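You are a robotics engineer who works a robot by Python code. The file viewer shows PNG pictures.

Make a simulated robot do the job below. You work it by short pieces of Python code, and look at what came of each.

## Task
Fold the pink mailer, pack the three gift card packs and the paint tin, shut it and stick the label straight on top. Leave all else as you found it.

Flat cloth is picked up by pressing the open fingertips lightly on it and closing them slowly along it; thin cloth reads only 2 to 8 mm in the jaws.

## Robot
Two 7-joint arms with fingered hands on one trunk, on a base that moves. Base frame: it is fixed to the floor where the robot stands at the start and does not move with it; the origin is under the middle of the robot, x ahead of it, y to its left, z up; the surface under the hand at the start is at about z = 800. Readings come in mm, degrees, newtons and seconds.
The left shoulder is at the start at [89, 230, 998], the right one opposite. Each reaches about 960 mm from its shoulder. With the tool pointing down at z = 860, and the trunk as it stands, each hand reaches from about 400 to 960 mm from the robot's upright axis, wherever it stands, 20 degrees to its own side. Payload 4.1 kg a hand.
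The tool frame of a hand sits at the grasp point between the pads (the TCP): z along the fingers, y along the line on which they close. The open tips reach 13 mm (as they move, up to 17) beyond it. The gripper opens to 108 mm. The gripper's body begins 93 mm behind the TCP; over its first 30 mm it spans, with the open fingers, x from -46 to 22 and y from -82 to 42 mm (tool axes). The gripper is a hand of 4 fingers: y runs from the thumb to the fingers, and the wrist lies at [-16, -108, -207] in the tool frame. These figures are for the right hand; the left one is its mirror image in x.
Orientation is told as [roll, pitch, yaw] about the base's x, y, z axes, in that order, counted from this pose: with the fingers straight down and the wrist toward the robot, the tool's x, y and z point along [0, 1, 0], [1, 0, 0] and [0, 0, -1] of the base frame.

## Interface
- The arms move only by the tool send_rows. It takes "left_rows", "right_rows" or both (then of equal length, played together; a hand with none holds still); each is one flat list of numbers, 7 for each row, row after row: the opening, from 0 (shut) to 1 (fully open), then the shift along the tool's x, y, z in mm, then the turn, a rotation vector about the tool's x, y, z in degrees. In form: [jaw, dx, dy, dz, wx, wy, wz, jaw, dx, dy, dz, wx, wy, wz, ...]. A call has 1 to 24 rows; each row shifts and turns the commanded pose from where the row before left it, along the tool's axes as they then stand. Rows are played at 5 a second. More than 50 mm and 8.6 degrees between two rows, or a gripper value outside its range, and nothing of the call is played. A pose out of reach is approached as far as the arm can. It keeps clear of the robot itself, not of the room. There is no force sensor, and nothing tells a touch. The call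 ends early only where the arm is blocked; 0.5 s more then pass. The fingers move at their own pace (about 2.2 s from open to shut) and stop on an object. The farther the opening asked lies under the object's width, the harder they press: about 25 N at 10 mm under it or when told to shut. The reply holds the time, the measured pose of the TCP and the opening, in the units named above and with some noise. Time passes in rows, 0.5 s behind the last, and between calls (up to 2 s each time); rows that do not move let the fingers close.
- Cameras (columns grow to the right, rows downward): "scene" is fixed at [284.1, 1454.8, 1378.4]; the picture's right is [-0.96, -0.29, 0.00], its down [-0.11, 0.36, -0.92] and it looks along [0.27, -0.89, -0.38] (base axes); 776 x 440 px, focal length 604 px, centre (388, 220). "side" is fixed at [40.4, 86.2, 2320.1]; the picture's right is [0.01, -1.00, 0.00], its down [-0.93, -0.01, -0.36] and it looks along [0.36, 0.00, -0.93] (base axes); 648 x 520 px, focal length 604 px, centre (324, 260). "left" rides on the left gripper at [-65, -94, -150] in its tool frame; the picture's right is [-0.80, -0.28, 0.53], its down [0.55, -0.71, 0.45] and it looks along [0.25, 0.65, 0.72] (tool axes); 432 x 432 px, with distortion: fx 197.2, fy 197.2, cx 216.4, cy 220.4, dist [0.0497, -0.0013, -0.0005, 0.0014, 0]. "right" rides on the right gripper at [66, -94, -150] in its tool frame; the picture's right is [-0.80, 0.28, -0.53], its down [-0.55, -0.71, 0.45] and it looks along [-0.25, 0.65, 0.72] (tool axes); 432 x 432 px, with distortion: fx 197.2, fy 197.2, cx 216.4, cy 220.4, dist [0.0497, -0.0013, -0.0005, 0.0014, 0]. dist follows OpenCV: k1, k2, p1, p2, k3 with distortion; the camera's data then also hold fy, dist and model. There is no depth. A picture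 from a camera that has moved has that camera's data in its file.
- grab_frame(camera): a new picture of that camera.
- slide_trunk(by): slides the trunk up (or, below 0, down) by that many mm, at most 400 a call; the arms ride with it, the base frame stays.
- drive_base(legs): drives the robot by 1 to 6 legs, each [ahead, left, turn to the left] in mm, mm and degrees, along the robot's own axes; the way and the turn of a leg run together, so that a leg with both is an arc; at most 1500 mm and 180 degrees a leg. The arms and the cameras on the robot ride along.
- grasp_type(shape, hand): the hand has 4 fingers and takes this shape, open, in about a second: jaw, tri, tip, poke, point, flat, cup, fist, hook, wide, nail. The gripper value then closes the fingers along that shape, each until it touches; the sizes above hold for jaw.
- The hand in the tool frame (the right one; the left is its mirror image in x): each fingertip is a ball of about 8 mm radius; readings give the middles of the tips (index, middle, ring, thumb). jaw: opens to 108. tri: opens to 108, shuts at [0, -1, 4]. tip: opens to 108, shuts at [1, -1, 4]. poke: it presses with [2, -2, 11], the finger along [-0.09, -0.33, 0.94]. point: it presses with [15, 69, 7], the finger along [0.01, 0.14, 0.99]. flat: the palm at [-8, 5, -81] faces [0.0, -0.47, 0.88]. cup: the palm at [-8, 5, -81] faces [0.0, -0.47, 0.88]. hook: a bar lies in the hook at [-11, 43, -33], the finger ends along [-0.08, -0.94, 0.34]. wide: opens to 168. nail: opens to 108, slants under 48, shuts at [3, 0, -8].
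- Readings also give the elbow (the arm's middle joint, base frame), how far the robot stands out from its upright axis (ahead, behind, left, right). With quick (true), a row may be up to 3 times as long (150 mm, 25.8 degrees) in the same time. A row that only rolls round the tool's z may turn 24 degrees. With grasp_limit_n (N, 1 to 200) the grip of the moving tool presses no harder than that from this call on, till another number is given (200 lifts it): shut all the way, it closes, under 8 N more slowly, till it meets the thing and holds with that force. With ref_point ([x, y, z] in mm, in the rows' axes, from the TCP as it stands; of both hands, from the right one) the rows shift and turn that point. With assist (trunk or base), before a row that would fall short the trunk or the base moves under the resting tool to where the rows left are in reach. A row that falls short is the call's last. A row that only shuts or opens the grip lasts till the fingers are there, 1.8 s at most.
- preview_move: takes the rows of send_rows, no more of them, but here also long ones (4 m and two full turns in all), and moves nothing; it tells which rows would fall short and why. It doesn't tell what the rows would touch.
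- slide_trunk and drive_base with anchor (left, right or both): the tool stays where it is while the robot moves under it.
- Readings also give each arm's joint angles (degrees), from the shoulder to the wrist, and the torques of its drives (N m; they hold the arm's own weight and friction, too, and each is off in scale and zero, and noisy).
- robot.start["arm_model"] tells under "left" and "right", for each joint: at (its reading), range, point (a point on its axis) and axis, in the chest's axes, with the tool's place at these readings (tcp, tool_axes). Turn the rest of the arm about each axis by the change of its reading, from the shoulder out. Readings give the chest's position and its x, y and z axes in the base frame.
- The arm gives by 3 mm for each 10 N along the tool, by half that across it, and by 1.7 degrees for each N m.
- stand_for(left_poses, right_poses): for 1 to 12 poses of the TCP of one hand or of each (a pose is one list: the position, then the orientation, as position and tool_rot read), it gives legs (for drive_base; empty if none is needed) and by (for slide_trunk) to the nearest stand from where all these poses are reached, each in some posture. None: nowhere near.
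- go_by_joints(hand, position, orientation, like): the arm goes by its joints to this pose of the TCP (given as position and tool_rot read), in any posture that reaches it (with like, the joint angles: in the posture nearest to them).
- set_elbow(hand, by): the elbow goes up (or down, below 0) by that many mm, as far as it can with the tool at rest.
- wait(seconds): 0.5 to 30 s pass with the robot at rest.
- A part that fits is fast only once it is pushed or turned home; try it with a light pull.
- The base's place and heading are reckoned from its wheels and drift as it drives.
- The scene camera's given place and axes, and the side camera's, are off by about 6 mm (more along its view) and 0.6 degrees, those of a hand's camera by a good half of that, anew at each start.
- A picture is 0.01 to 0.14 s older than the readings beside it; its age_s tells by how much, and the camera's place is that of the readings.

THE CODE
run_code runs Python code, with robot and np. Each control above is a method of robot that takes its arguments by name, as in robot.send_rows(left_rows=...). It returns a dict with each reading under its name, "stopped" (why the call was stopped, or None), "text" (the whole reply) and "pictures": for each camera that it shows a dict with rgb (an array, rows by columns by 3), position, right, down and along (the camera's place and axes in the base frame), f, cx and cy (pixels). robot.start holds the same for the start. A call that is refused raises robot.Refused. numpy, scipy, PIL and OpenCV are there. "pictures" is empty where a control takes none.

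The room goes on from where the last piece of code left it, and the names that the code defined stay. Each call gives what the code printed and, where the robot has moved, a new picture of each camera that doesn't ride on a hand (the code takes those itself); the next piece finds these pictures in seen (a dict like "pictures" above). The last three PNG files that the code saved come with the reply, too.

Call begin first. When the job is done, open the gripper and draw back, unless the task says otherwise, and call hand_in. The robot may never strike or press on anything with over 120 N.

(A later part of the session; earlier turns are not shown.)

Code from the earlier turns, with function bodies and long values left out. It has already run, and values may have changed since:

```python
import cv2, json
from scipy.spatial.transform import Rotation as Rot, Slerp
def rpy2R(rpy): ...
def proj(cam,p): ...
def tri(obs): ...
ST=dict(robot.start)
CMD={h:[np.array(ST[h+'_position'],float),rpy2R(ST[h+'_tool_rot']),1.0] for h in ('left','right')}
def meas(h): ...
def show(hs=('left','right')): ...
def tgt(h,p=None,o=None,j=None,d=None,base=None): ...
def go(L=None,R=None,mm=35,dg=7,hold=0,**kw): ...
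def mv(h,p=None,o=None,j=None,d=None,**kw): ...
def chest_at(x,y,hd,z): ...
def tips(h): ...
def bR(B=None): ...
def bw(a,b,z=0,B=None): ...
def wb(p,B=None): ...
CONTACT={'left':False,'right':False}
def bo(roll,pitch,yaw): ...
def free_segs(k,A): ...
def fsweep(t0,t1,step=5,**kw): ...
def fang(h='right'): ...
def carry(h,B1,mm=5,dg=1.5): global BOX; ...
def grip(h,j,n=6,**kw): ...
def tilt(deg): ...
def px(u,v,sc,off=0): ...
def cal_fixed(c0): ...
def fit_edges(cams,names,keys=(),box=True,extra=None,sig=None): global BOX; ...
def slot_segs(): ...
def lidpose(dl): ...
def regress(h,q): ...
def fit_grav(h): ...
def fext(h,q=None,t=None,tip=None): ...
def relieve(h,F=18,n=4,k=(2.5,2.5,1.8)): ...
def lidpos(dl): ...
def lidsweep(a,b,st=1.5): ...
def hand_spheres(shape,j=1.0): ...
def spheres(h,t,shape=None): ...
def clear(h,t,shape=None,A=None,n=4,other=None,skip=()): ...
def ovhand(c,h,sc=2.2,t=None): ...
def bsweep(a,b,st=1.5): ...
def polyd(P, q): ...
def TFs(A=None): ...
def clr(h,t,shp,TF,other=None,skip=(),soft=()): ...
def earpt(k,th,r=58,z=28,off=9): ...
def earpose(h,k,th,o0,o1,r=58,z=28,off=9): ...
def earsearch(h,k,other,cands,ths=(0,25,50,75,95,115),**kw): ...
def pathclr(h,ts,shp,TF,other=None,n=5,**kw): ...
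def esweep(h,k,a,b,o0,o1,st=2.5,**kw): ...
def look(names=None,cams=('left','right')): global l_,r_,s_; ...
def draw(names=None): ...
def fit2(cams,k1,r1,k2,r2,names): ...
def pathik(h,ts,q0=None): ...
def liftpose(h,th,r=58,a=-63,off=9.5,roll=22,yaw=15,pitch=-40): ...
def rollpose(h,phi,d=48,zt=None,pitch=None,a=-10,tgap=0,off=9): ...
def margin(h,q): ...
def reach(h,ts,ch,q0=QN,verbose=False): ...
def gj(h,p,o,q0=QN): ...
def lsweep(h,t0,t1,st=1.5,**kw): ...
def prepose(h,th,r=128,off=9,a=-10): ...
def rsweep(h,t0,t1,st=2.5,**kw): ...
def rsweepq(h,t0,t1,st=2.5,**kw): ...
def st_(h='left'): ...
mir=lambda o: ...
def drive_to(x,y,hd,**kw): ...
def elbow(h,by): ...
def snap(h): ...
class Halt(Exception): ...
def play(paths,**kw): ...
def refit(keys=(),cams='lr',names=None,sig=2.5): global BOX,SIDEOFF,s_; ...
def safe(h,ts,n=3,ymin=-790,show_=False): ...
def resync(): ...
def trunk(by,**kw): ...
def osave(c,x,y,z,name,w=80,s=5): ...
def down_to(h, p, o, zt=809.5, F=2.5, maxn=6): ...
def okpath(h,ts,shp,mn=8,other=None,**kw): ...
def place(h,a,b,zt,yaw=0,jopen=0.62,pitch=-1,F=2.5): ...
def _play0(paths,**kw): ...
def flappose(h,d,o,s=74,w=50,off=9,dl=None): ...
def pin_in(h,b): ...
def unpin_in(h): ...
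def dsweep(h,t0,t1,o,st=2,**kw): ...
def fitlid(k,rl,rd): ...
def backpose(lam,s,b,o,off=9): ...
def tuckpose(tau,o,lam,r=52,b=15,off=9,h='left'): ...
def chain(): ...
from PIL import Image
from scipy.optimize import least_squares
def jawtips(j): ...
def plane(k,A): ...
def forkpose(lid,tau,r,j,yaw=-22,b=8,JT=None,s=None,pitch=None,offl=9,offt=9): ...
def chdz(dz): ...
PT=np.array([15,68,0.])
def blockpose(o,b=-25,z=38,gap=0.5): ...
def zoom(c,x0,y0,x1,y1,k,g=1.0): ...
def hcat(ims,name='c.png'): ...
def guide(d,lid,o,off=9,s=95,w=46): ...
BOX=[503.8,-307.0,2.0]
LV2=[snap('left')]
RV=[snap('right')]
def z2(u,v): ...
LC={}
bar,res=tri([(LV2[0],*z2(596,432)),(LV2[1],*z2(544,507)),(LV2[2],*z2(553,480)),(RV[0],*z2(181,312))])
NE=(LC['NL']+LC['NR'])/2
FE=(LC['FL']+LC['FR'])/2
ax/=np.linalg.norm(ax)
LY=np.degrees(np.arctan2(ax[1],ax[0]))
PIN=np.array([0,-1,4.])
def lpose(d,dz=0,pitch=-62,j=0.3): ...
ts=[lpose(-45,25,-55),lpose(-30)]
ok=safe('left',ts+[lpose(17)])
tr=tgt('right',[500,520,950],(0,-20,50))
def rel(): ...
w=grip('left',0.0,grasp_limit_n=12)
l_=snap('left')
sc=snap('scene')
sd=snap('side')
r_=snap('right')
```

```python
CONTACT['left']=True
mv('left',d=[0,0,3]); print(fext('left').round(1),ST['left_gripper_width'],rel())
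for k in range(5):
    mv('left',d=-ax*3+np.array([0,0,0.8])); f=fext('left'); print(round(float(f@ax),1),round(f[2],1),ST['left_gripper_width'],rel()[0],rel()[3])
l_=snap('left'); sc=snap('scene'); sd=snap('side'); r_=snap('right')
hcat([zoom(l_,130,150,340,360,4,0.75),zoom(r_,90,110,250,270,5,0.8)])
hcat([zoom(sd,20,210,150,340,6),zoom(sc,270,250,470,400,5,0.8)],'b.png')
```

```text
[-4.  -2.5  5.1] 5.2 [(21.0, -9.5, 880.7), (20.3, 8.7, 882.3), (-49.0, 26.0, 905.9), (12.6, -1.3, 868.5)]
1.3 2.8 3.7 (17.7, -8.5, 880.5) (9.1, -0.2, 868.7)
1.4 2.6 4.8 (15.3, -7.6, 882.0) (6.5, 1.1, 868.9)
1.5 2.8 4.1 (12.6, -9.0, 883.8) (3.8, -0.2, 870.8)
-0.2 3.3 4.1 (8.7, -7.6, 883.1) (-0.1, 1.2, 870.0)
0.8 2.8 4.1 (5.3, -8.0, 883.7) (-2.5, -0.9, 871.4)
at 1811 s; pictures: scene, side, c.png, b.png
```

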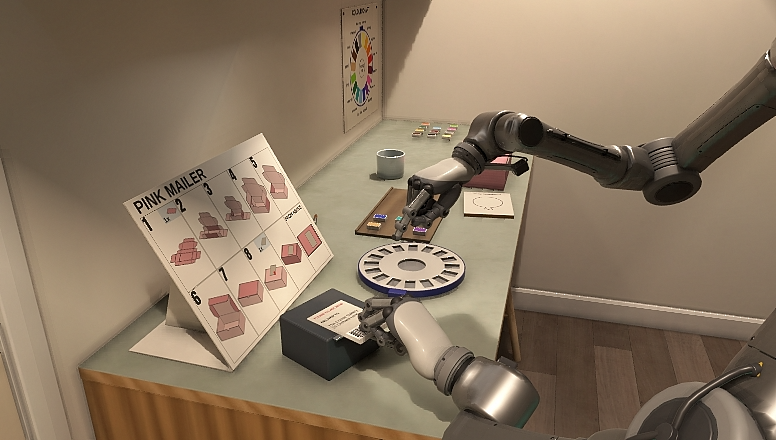

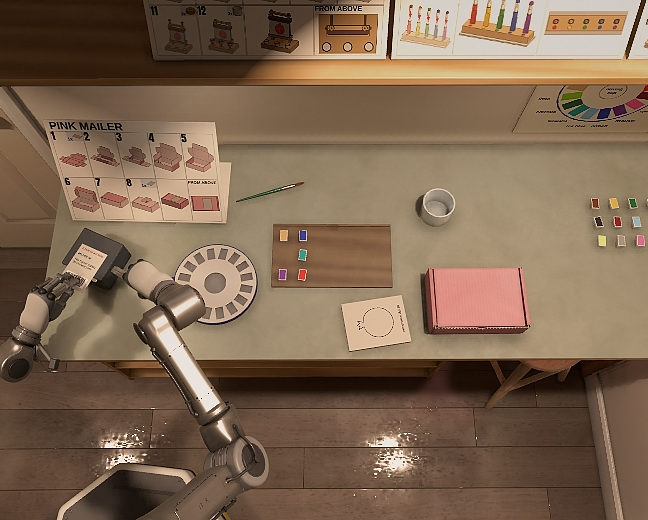

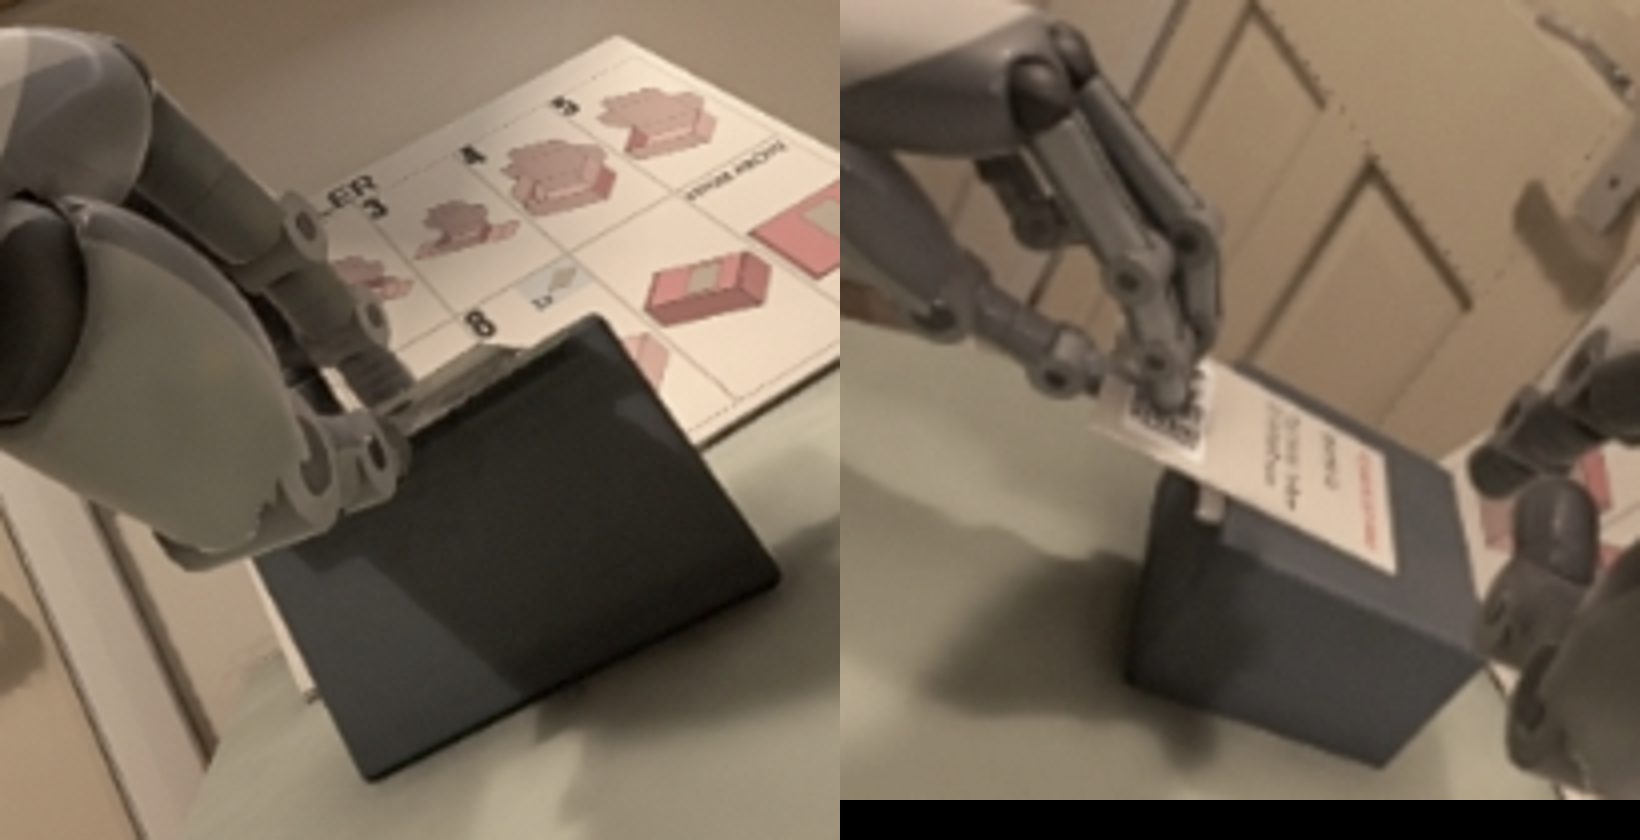

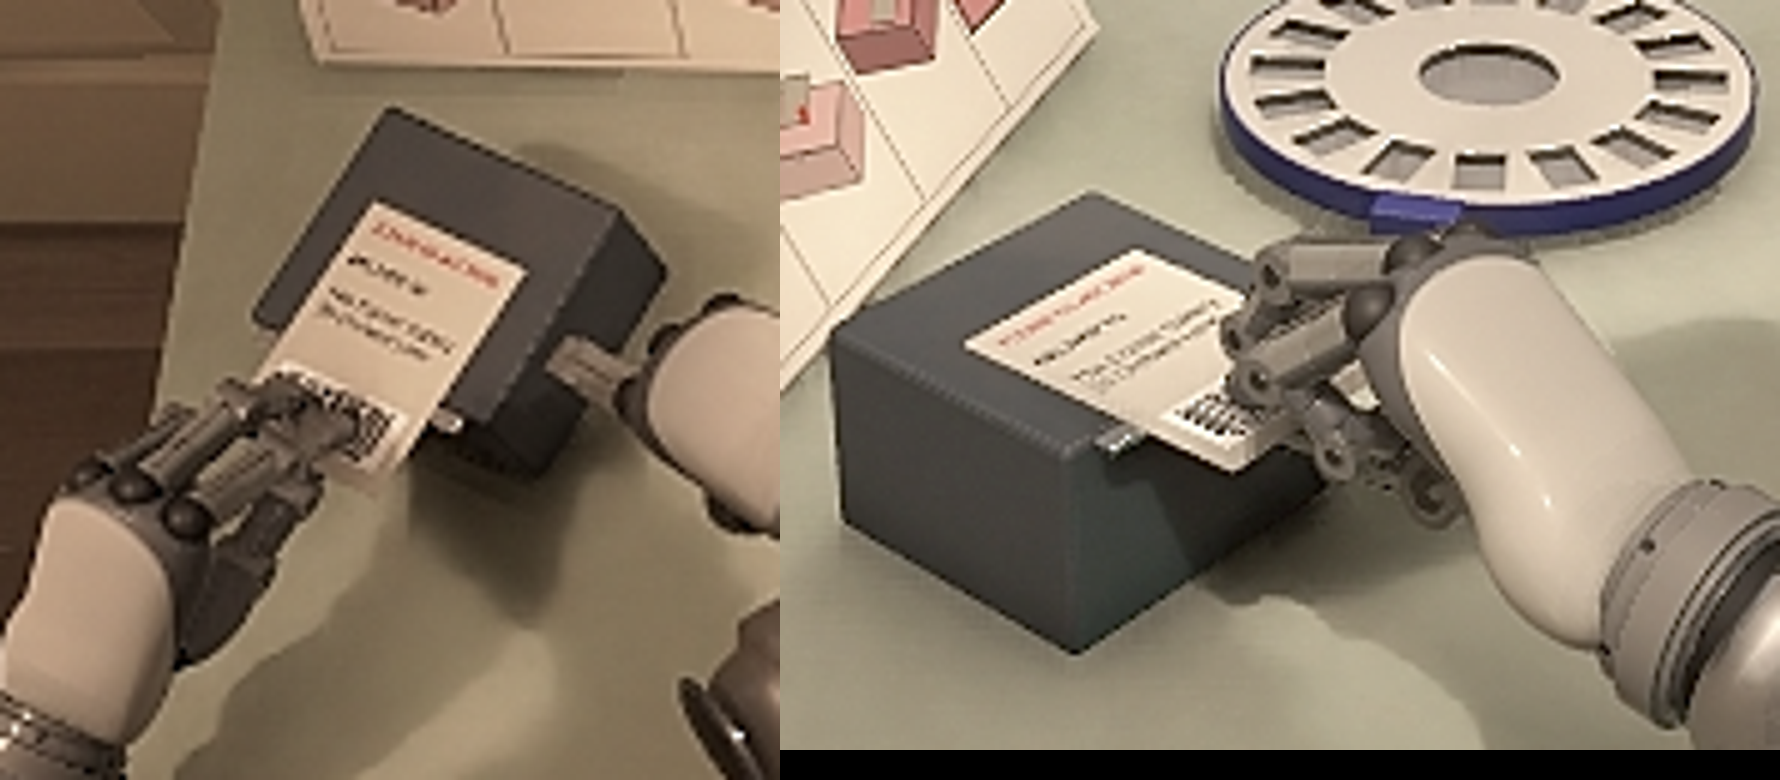

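```python
mv('left',d=-ax*12+np.array([0,0,40]),mm=3); CONTACT['left']=False
print(ST['left_gripper_width'],ST['left_fingertips'])
r1_=snap('right')
mv('left',d=-ax*25+np.array([0,0,50]),mm=6); print(ST['left_gripper_width'],ST['left_fingertips']); show()
l_=snap('left'); sc=snap('scene'); sd=snap('side'); r_=snap('right')
hcat([zoom(l_,130,150,340,360,4,0.75),zoom(r_,40,20,300,280,3,0.8)])
hcat([zoom(sd,0,210,130,340,6),zoom(sc,290,210,490,360,5,0.8)],'b.png')
```

```text
1.5 [[-8.4, 5.4, 3.0], [9.0, 5.2, 2.6], [26.2, -4.0, -69.9], [-1.4, -6.9, 2.3]]
0.8 [[-9.0, 5.7, 5.2], [9.0, 5.2, 2.6], [26.2, -4.0, -69.9], [-1.4, -6.9, 2.3]]
left [498.6, 729.8, 971.3] [0.0, -61.7, -24.9] w 0.8 err [ 0.   2.  -1.7] elb [120.0, 1113.4, 1058.3] q [19.6, 44.0, -55.8, 94.1, -88.7, -40.1, 134.0]
right [501.4, 517.0, 948.2] [-0.1, -20.0, 49.9] w 103.7 err [ 1.4 -3.  -1.8] elb [88.0, 257.1, 1027.1] q [26.2, 26.0, -27.2, 103.7, 52.8, -56.2, -17.1]
t 1816.9 stopped None base [-142.5, 663.0, -6.4] chest [-138.1, 663.8, 1326.2] out [698.0, 289.0, 561.0, 457.0]
at 1817 s; pictures: scene, side, c.png, b.png
```

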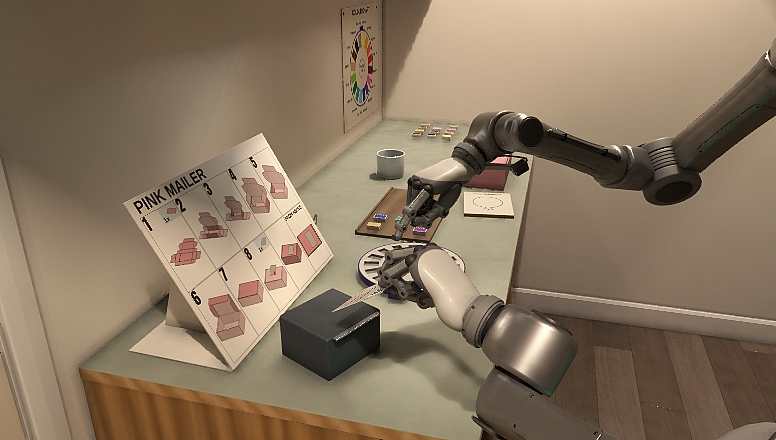

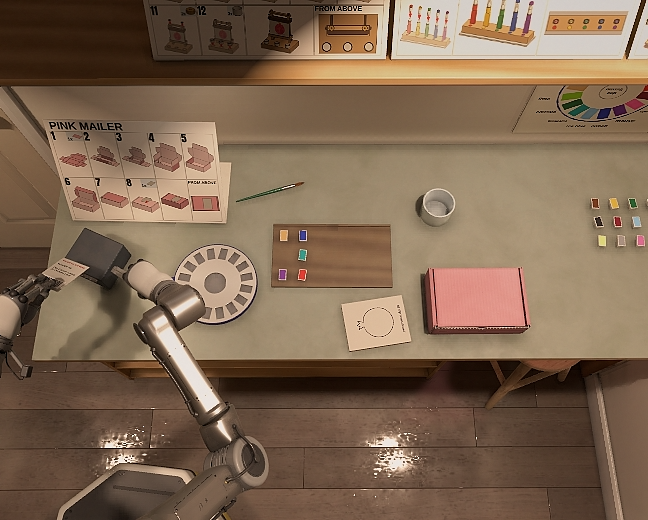

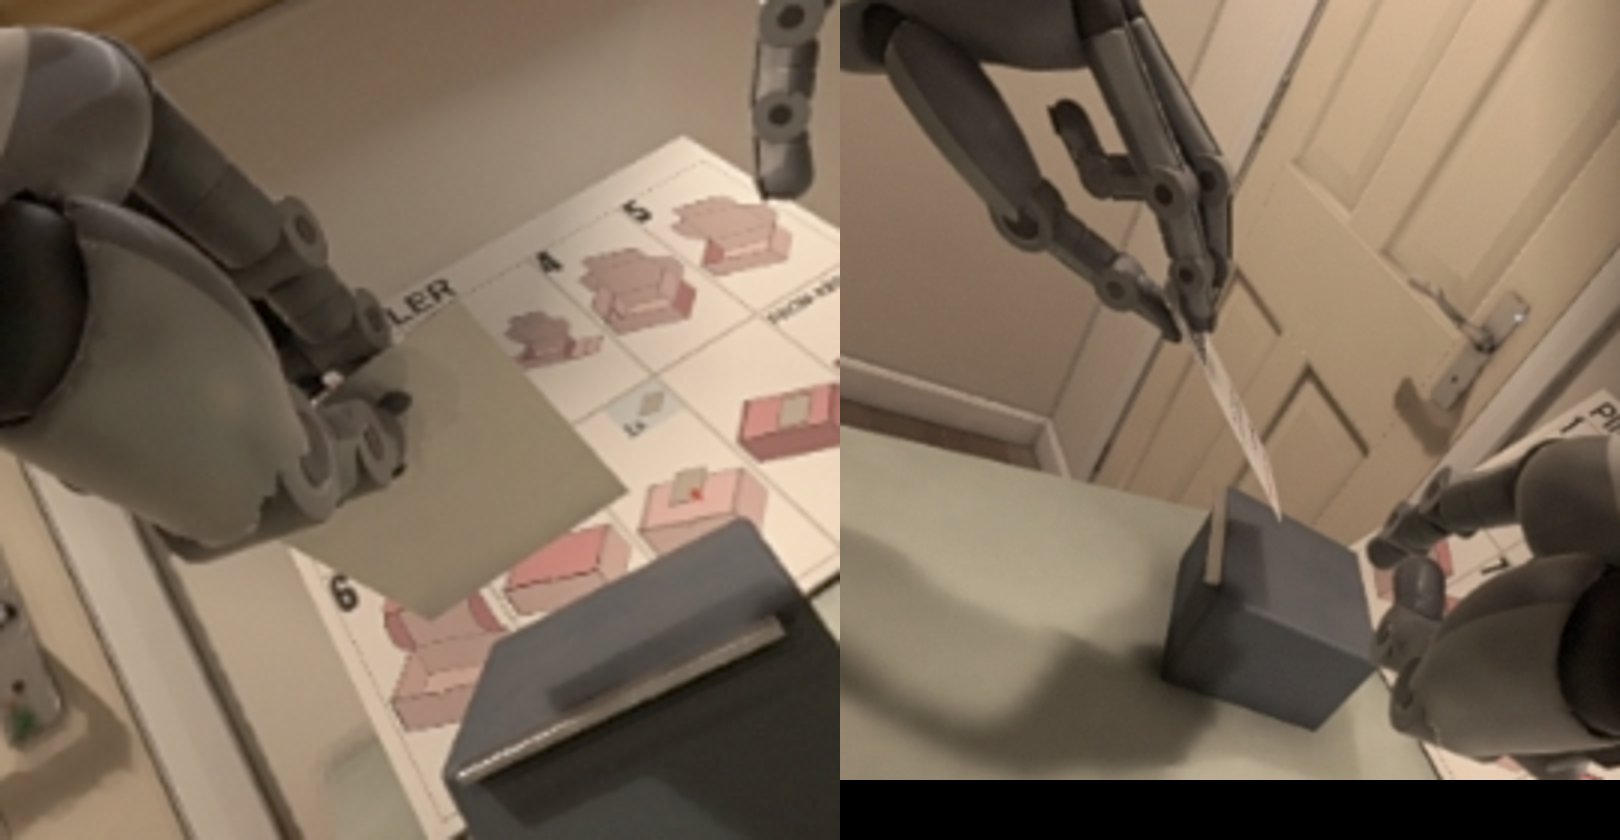

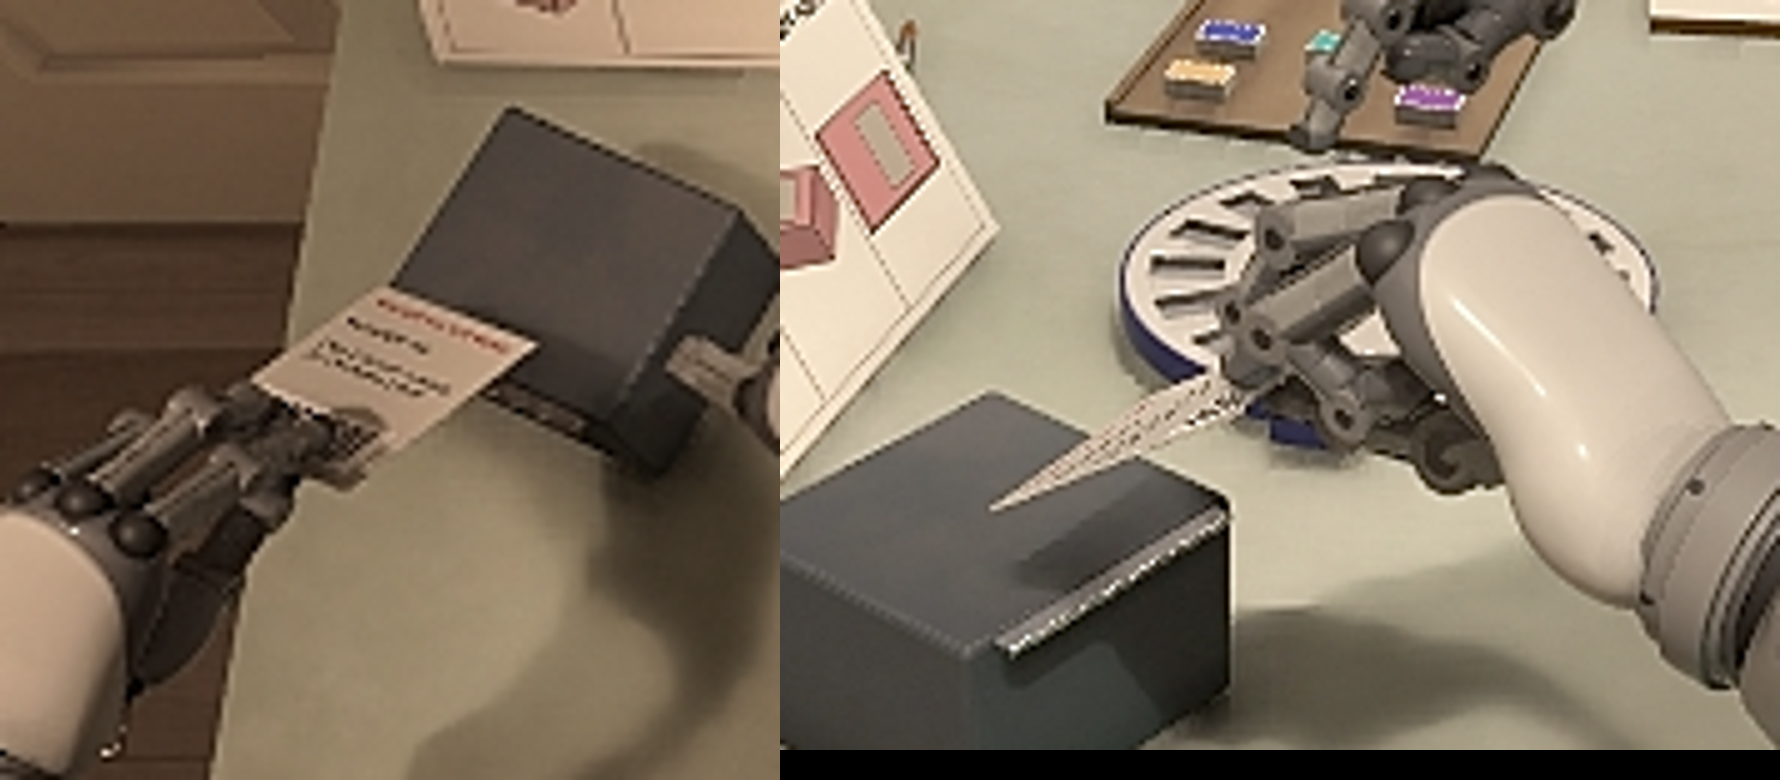

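```python
LW,LL=74.5,113.5
def lab_local(): return np.array([[LW/2,0,0],[-LW/2,0,0],[-LW/2,0,LL],[LW/2,0,LL]])  # NL,NR,FR,FL in label frame (x left, y up, z along)
def lab_world(x,hp):
    Rl=Rot.from_rotvec(np.radians(x[3:6])).as_matrix(); return (lab_local()@Rl.T+x[:3])@hp[1].T+hp[0]
hp=meas('left')
def zz(u,v,x0,y0,k): return np.array([x0+(u+.5)/k-.5,y0+(v+.5)/k-.5])
ob=[(l_,1,zz(457,294,130,150,4)),(l_,2,zz(628,491,130,150,4)),(l_,3,zz(428,620,130,150,4)),(r_,2,zz(1281-840,521,40,20,3))]
def resid(x):
    W=lab_world(x,hp); r=[proj(c,W[i])-uv for c,i,uv in ob]
    Rl=Rot.from_rotvec(np.radians(x[3:6])).as_matrix(); d=(np.array([0,-0.7,3.])-x[:3])@Rl[:,1]
    return np.concatenate(r+[[d*0.7]])
o=least_squares(resid,[0,-1,-12,0,0,0]); LX=o.x; print(LX.round(1),o.fun.round(1))
def labdraw(c,W,box,k,g=0.8):
    im=np.array(zoom(c,*box,k,g))
    for i in range(4):
        P=W[i]+(W[(i+1)%4]-W[i])*np.linspace(0,1,12)[:,None]; uv=(proj(c,P)-[box[0],box[1]]+.5)*k-.5
        cv2.polylines(im,[np.round(uv*8).astype(np.int32)],False,(0,255,255),1,cv2.LINE_AA,3)
    return Image.fromarray(im)
W=lab_world(LX,hp); print(W.round(1))
hcat([labdraw(l_,W,(130,150,340,360),4),labdraw(r_,W,(90,70,250,230),5)])
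```

```text
[ -0.5   2.  -15.    6.8   1.6  -5.1] [ 0.2  0.1 -0.1  0.3  0.6 -0.  -0.  -1.  -0.4]
[[500.5 769.2 977.9]
 [474.  699.7 982.5]
 [559.2 662.9 917.2]
 [585.7 732.4 912.6]]
at 1817 s; pictures: c.png
```

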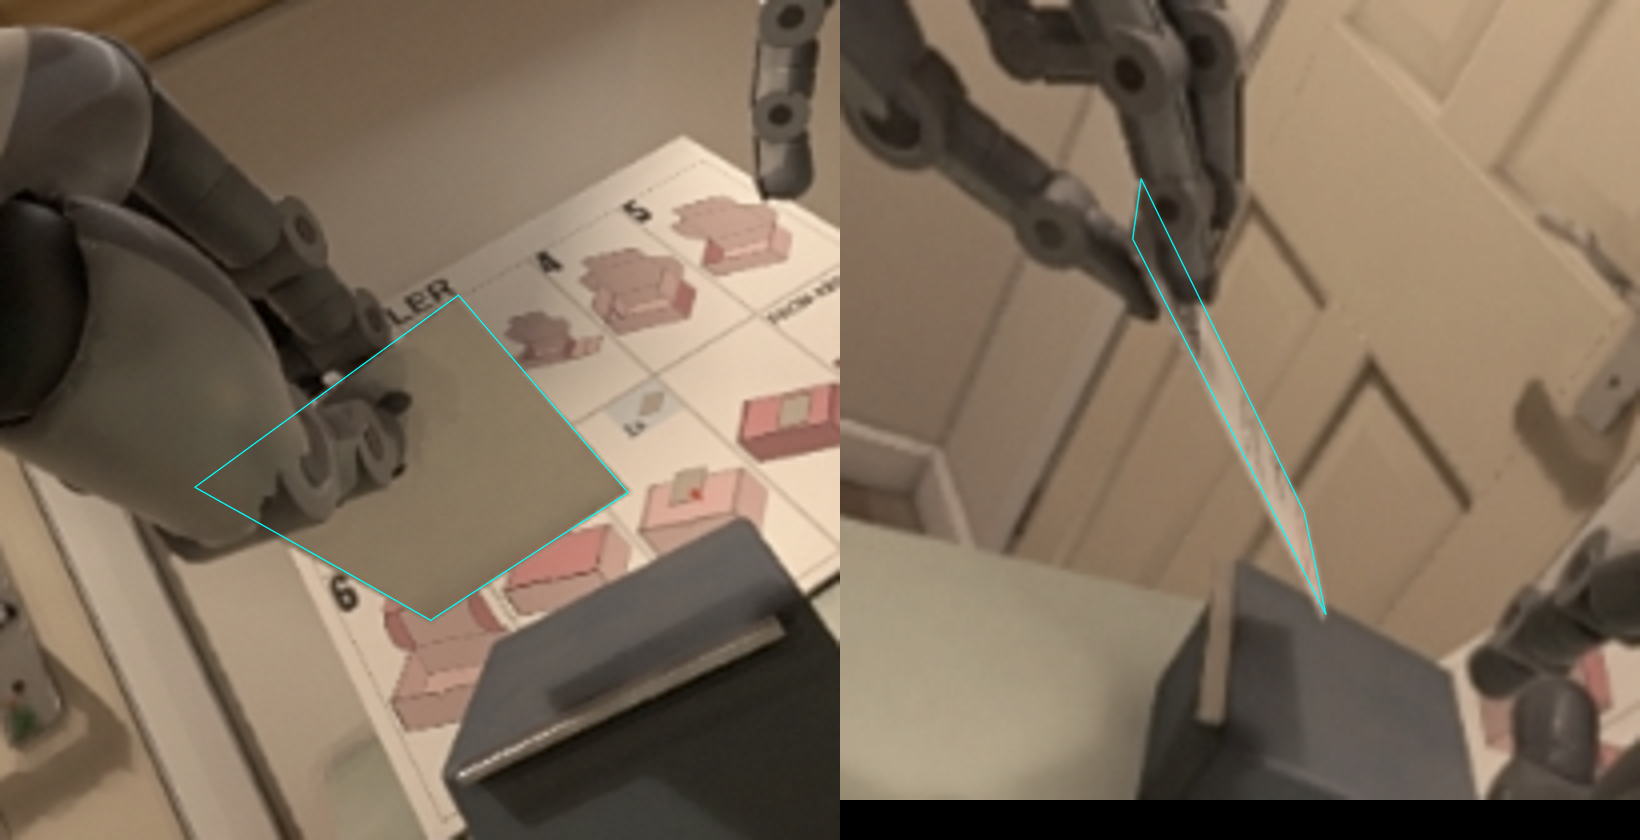

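```python
def placepose(theta,dz=0,a_far=54.5,b=-18,ztop=74.0,j=0.0):
    # label frame in box axes: x=+b, z=along (forward, tilted down by theta), y=up normal
    th=np.radians(theta); zl=np.array([np.cos(th),0,-np.sin(th)]); xl=np.array([0,1.,0]); yl=np.cross(zl,xl)
    Rw=bR()@np.stack([xl,yl,zl],1); far=bw(a_far,b,ztop+dz); org=far-Rw[:,2]*LL
    Rl=Rot.from_rotvec(np.radians(LX[3:6])).as_matrix(); Rh=Rw@Rl.T
    return [org-Rh@LX[:3],Rh,j]
for st in [(-110,-270,0,1325),(-150,-270,0,1325),(-150,-270,0,1270),(-130,-220,0,1290)]:
    c=chest_at(*st)
    print(st,reach('left',[placepose(30,80),placepose(24,0)],c,[25,20,-70,80,-80,-60,130],True))
    print('   ',reach('right',[[bw(47,-18,86)-rpy2R(bo(*o))@PT,rpy2R(bo(*o)),1] for o in ((0,-5,60),)],c,[35,20,-30,80,50,-70,-30],True))
for th in (30,24,20): t=placepose(th); print(th,np.round(wb(t[0])),clr('left',t,'tri',TFs()))
tl=tgt('left',[480,700,1010],(0,-60,-15)); tr=tgt('right',[450,450,1020],(0,-8,35))
ok=safe('left',[tl]) and safe('right',[tr])
if ok: go(L=tl,R=tr,mm=15,dg=4)
show()
```

```text
(-110, -270, 0, 1325) (33, [([25, 13, -68, 88, -79, -70, 98], [140, 16, 986]), ([25, 10, -74, 67, -90, -76, 118], [139, -4, 983])])
    (45, [([27, 23, -25, 94, 53, -70, -28], [169, -630, 1024])])
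(-150, -270, 0, 1325) (32, [([29, 13, -67, 83, -77, -68, 101], [124, 10, 998]), ([29, 9, -74, 61, -88, -74, 122], [122, -15, 995])])
    (45, [([32, 22, -24, 85, 55, -68, -31], [161, -616, 1042])])
(-150, -270, 0, 1270) (35, [([31, 14, -66, 91, -71, -69, 92], [138, 14, 953]), ([31, 12, -73, 73, -84, -74, 112], [132, 5, 948])])
    (42, [([34, 24, -23, 91, 56, -73, -26], [172, -625, 1000])])
(-130, -220, 0, 1290) (28, [([30, 6, -67, 84, -76, -70, 93], [145, 17, 962]), ([30, 5, -74, 65, -86, -76, 114], [141, 5, 960])])
    (42, [([29, 28, -20, 94, 59, -73, -30], [163, -607, 1012])])
30 [-31. -18. 123.] (np.float64(26.311713287424496), 'F', 'tMP')
24 [-35. -18. 114.] (np.float64(14.59591483631317), 'lid', 'tIP')
20 [-38. -18. 107.] (np.float64(6.2032329772806705), 'lid', 'tIP')
left margin (41, [17, 35, -55, 103, -71, -50, 104]) elbow y 0 q6 [-42, -45, -49]
right margin (24, [26, 31, -23, 120, 42, -78, 7]) elbow y 0 q6 [-62, -70, -78]
left [480.5, 698.0, 1010.5] [0.1, -60.3, -14.9] w 0.4 err [ 0.5 -2.   0.5] elb [96.3, 1064.9, 1014.0] q [15.7, 33.9, -53.0, 103.6, -72.1, -48.4, 103.5]
right [448.9, 451.4, 1022.7] [0.2, -8.1, 35.4] w 103.7 err [-1.1  1.4  2.7] elb [82.1, 225.4, 1042.7] q [25.8, 31.4, -23.2, 121.1, 41.5, -78.8, 8.0]
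t 1819.0 stopped None base [-142.5, 663.0, -6.4] chest [-138.7, 662.6, 1326.2] out [662.0, 289.0, 507.0, 493.0]
at 1819 s; pictures: scene, side
```

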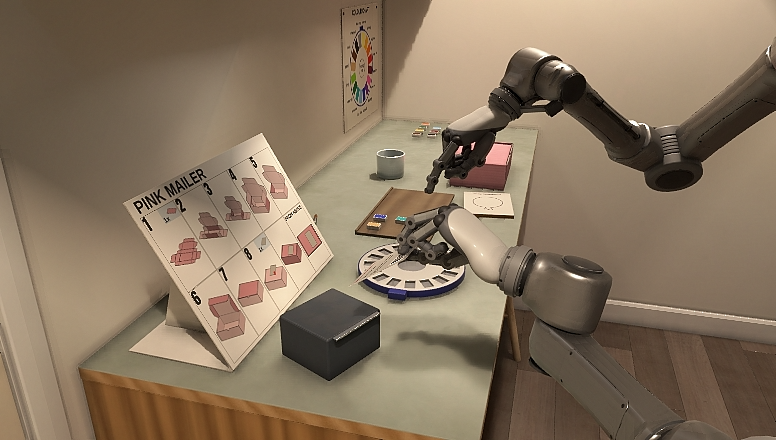

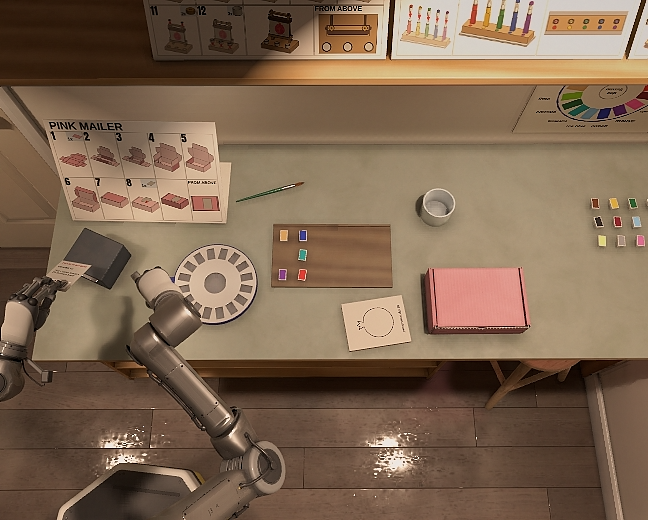

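```python
drive_to(-135,-200,0)
show(); print(ST['left_gripper_width'],ST['left_fingertips'])
look()
```

```text
drive None [-114.8, -170.6, 1.2]
left [493.8, -56.9, 1011.3] [0.0, -60.3, -7.5] w 0.4 err [0. 0. 0.] elb [65.9, 256.8, 1013.7] q [15.6, 34.0, -53.0, 103.7, -72.2, -48.4, 103.5]
right [495.7, -304.6, 1022.3] [0.3, -8.0, 42.9] w 103.7 err [0. 0. 0.] elb [158.0, -580.1, 1042.6] q [25.9, 31.5, -23.2, 121.1, 41.6, -78.8, 7.9]
t 1824.6 stopped None base [-114.8, -170.6, 1.2] chest [-113.6, -172.4, 1325.1] out [662.0, 289.0, 507.0, 493.0]
0.4 [[-9.0, 5.7, 5.2], [9.0, 5.2, 2.6], [26.2, -4.0, -69.9], [-1.4, -6.9, 2.3]]
at 1825 s; pictures: scene, side, a.png, b.png
```

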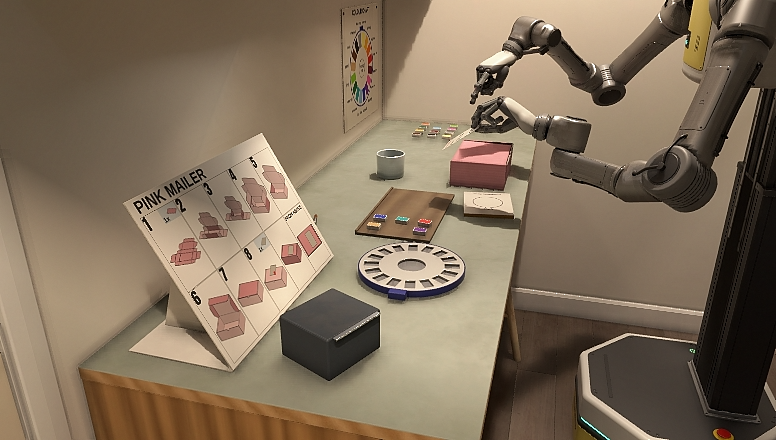

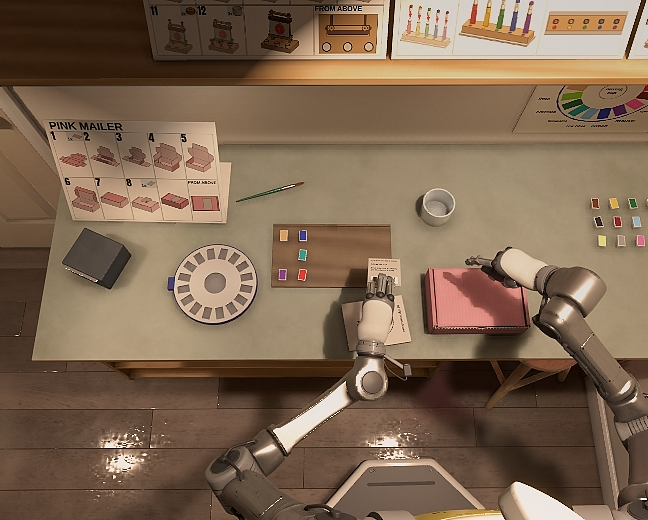

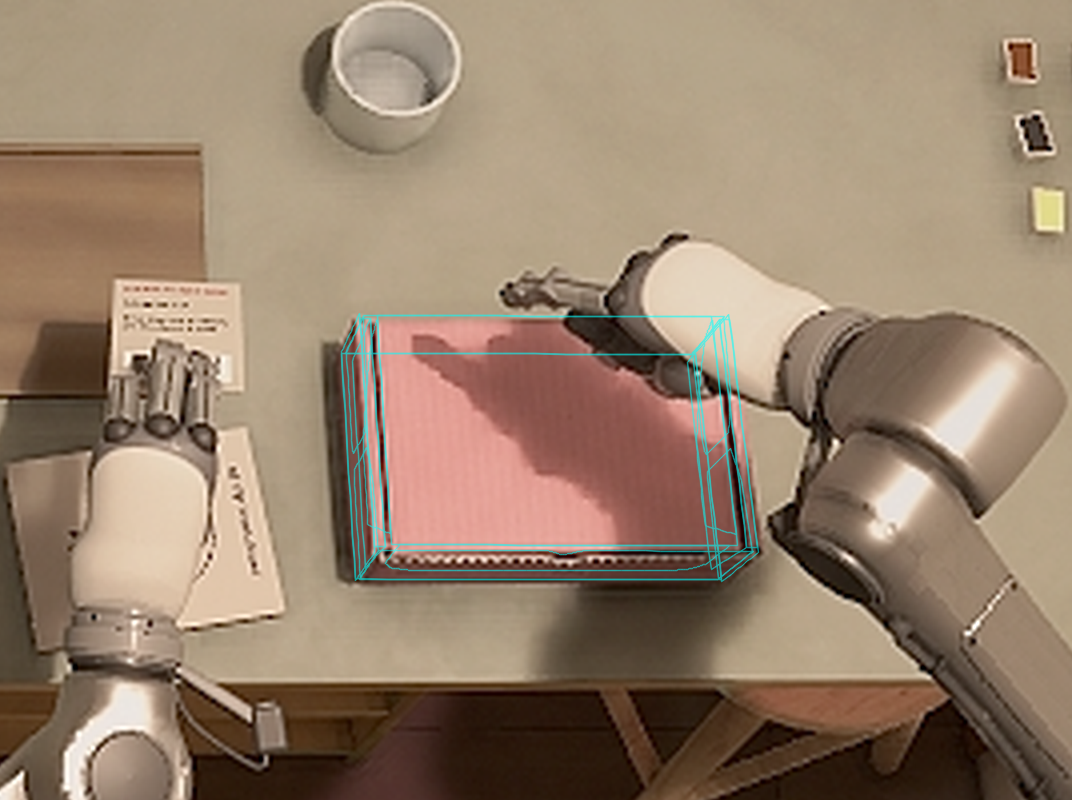

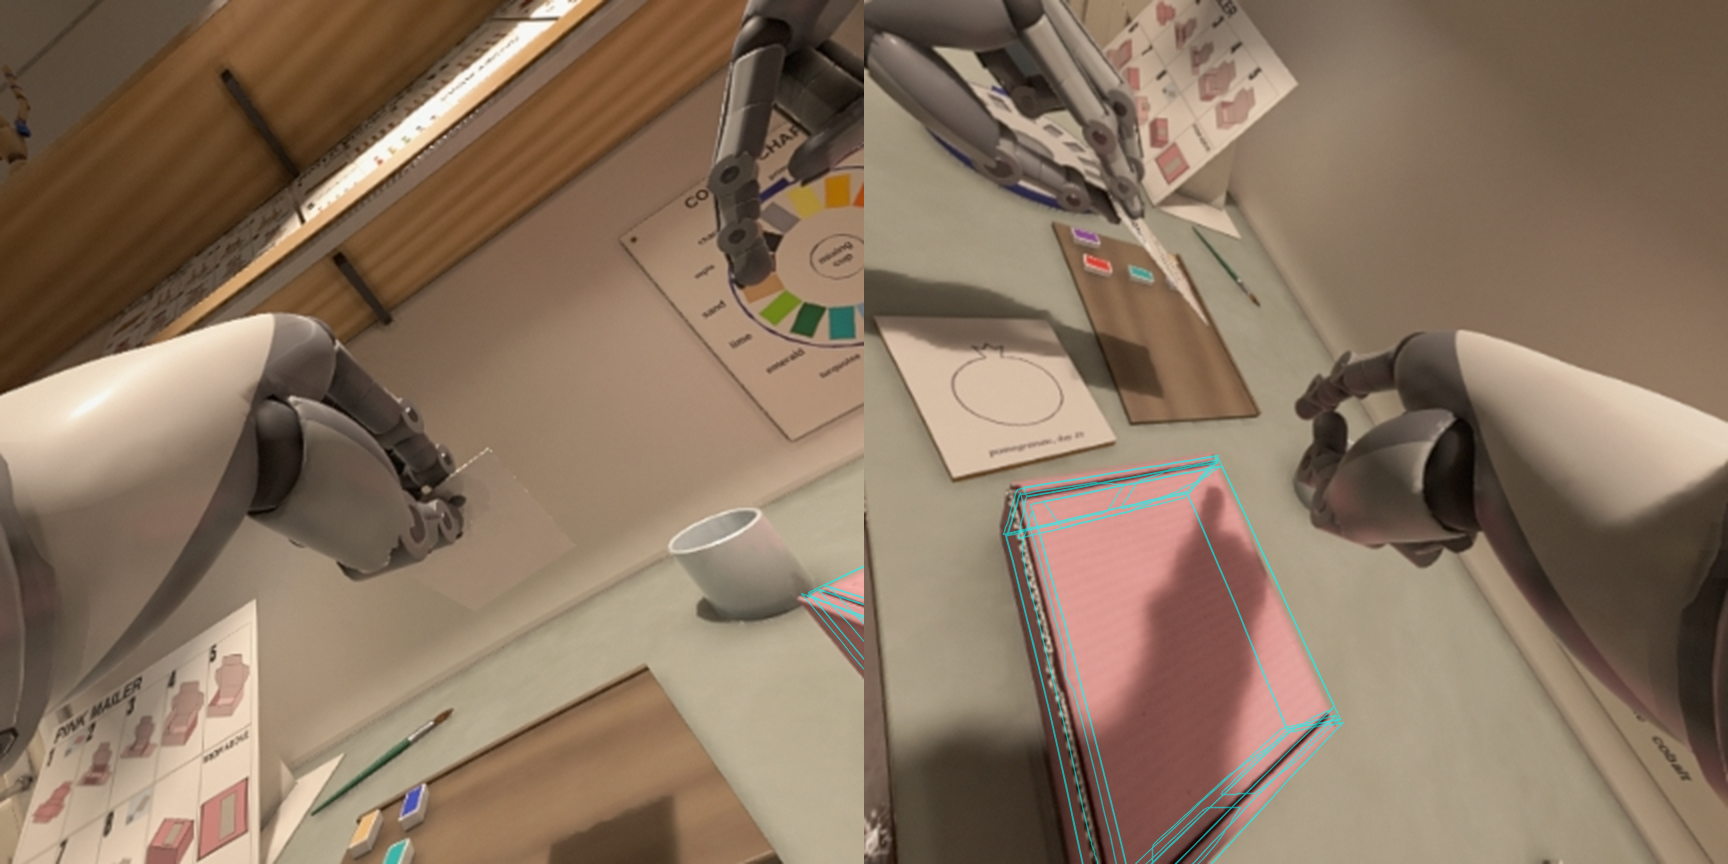

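```python
drive_to(-130,-255,1.2)
CLOSED=['base','F','oL','oR','sL','sR','lid','B']
look(); fit_edges([r_],CLOSED,box=True,sig=2.5); print(BOX)
tr=tgt('right',bw(30,-190,190),bo(0,-10,60)); tl0=placepose(30,75,b=40); tl1=placepose(27,45)
ok=okpath('right',[tr],'point',other=spheres('left',CMD['left'],'tri')); ok2=okpath('left',[tl0,tl1],'tri',other=spheres('right',tr,'point')); print(ok,ok2)
if ok and ok2:
    go(R=tr,mm=20,dg=5); go(L=tl0,mm=15,dg=3); go(L=tl1,mm=10,dg=2); go(L=tl1,R=tr)
refit(names=CLOSED,sig=1.5); show()
```

```text
drive None [-135.0, -258.7, 0.9]
edgefit [ 501.4 -309.6    0.5] {} 7.75
[501.381876123461, -309.5892115185371, 0.48492022789866207]
[(119, 'oR', 'iT')]
right margin (29, [26, 35, -19, 115, 53, -74, -4]) elbow y -708 q6 [-74, -72, -73]
[(95, 'F', 'tMP'), (59, 'F', 'tMP')]
left margin (30, [23, 7, -63, 74, -92, -64, 109]) elbow y 0 q6 [-51, -55, -58, -60, -61, -63]
True True
edgefit [ 503.  -309.     1.3] {} 7.54
edgefit [ 501.8 -307.2    0.2] {} 5.44
side offset change [-1.2  1.8  0. ]
left [468.2, -325.8, 961.1] [11.4, -69.1, -14.0] w 1.5 err [-0.1  1.8 -2.4] elb [90.2, 1.5, 975.1] q [21.6, 7.9, -62.5, 75.2, -93.2, -62.8, 109.2]
right [534.0, -500.7, 990.7] [-0.2, -9.7, 60.6] w 103.7 err [ 1.  -1.4  0.7] elb [154.0, -719.8, 1092.3] q [29.0, 41.7, -16.1, 100.1, 73.6, -71.1, -29.4]
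t 1835.4 stopped None base [-135.0, -258.5, 0.9] chest [-129.0, -259.1, 1324.7] out [714.0, 289.0, 331.0, 555.0]
at 1835 s; pictures: scene, side, a.png, b.png
```

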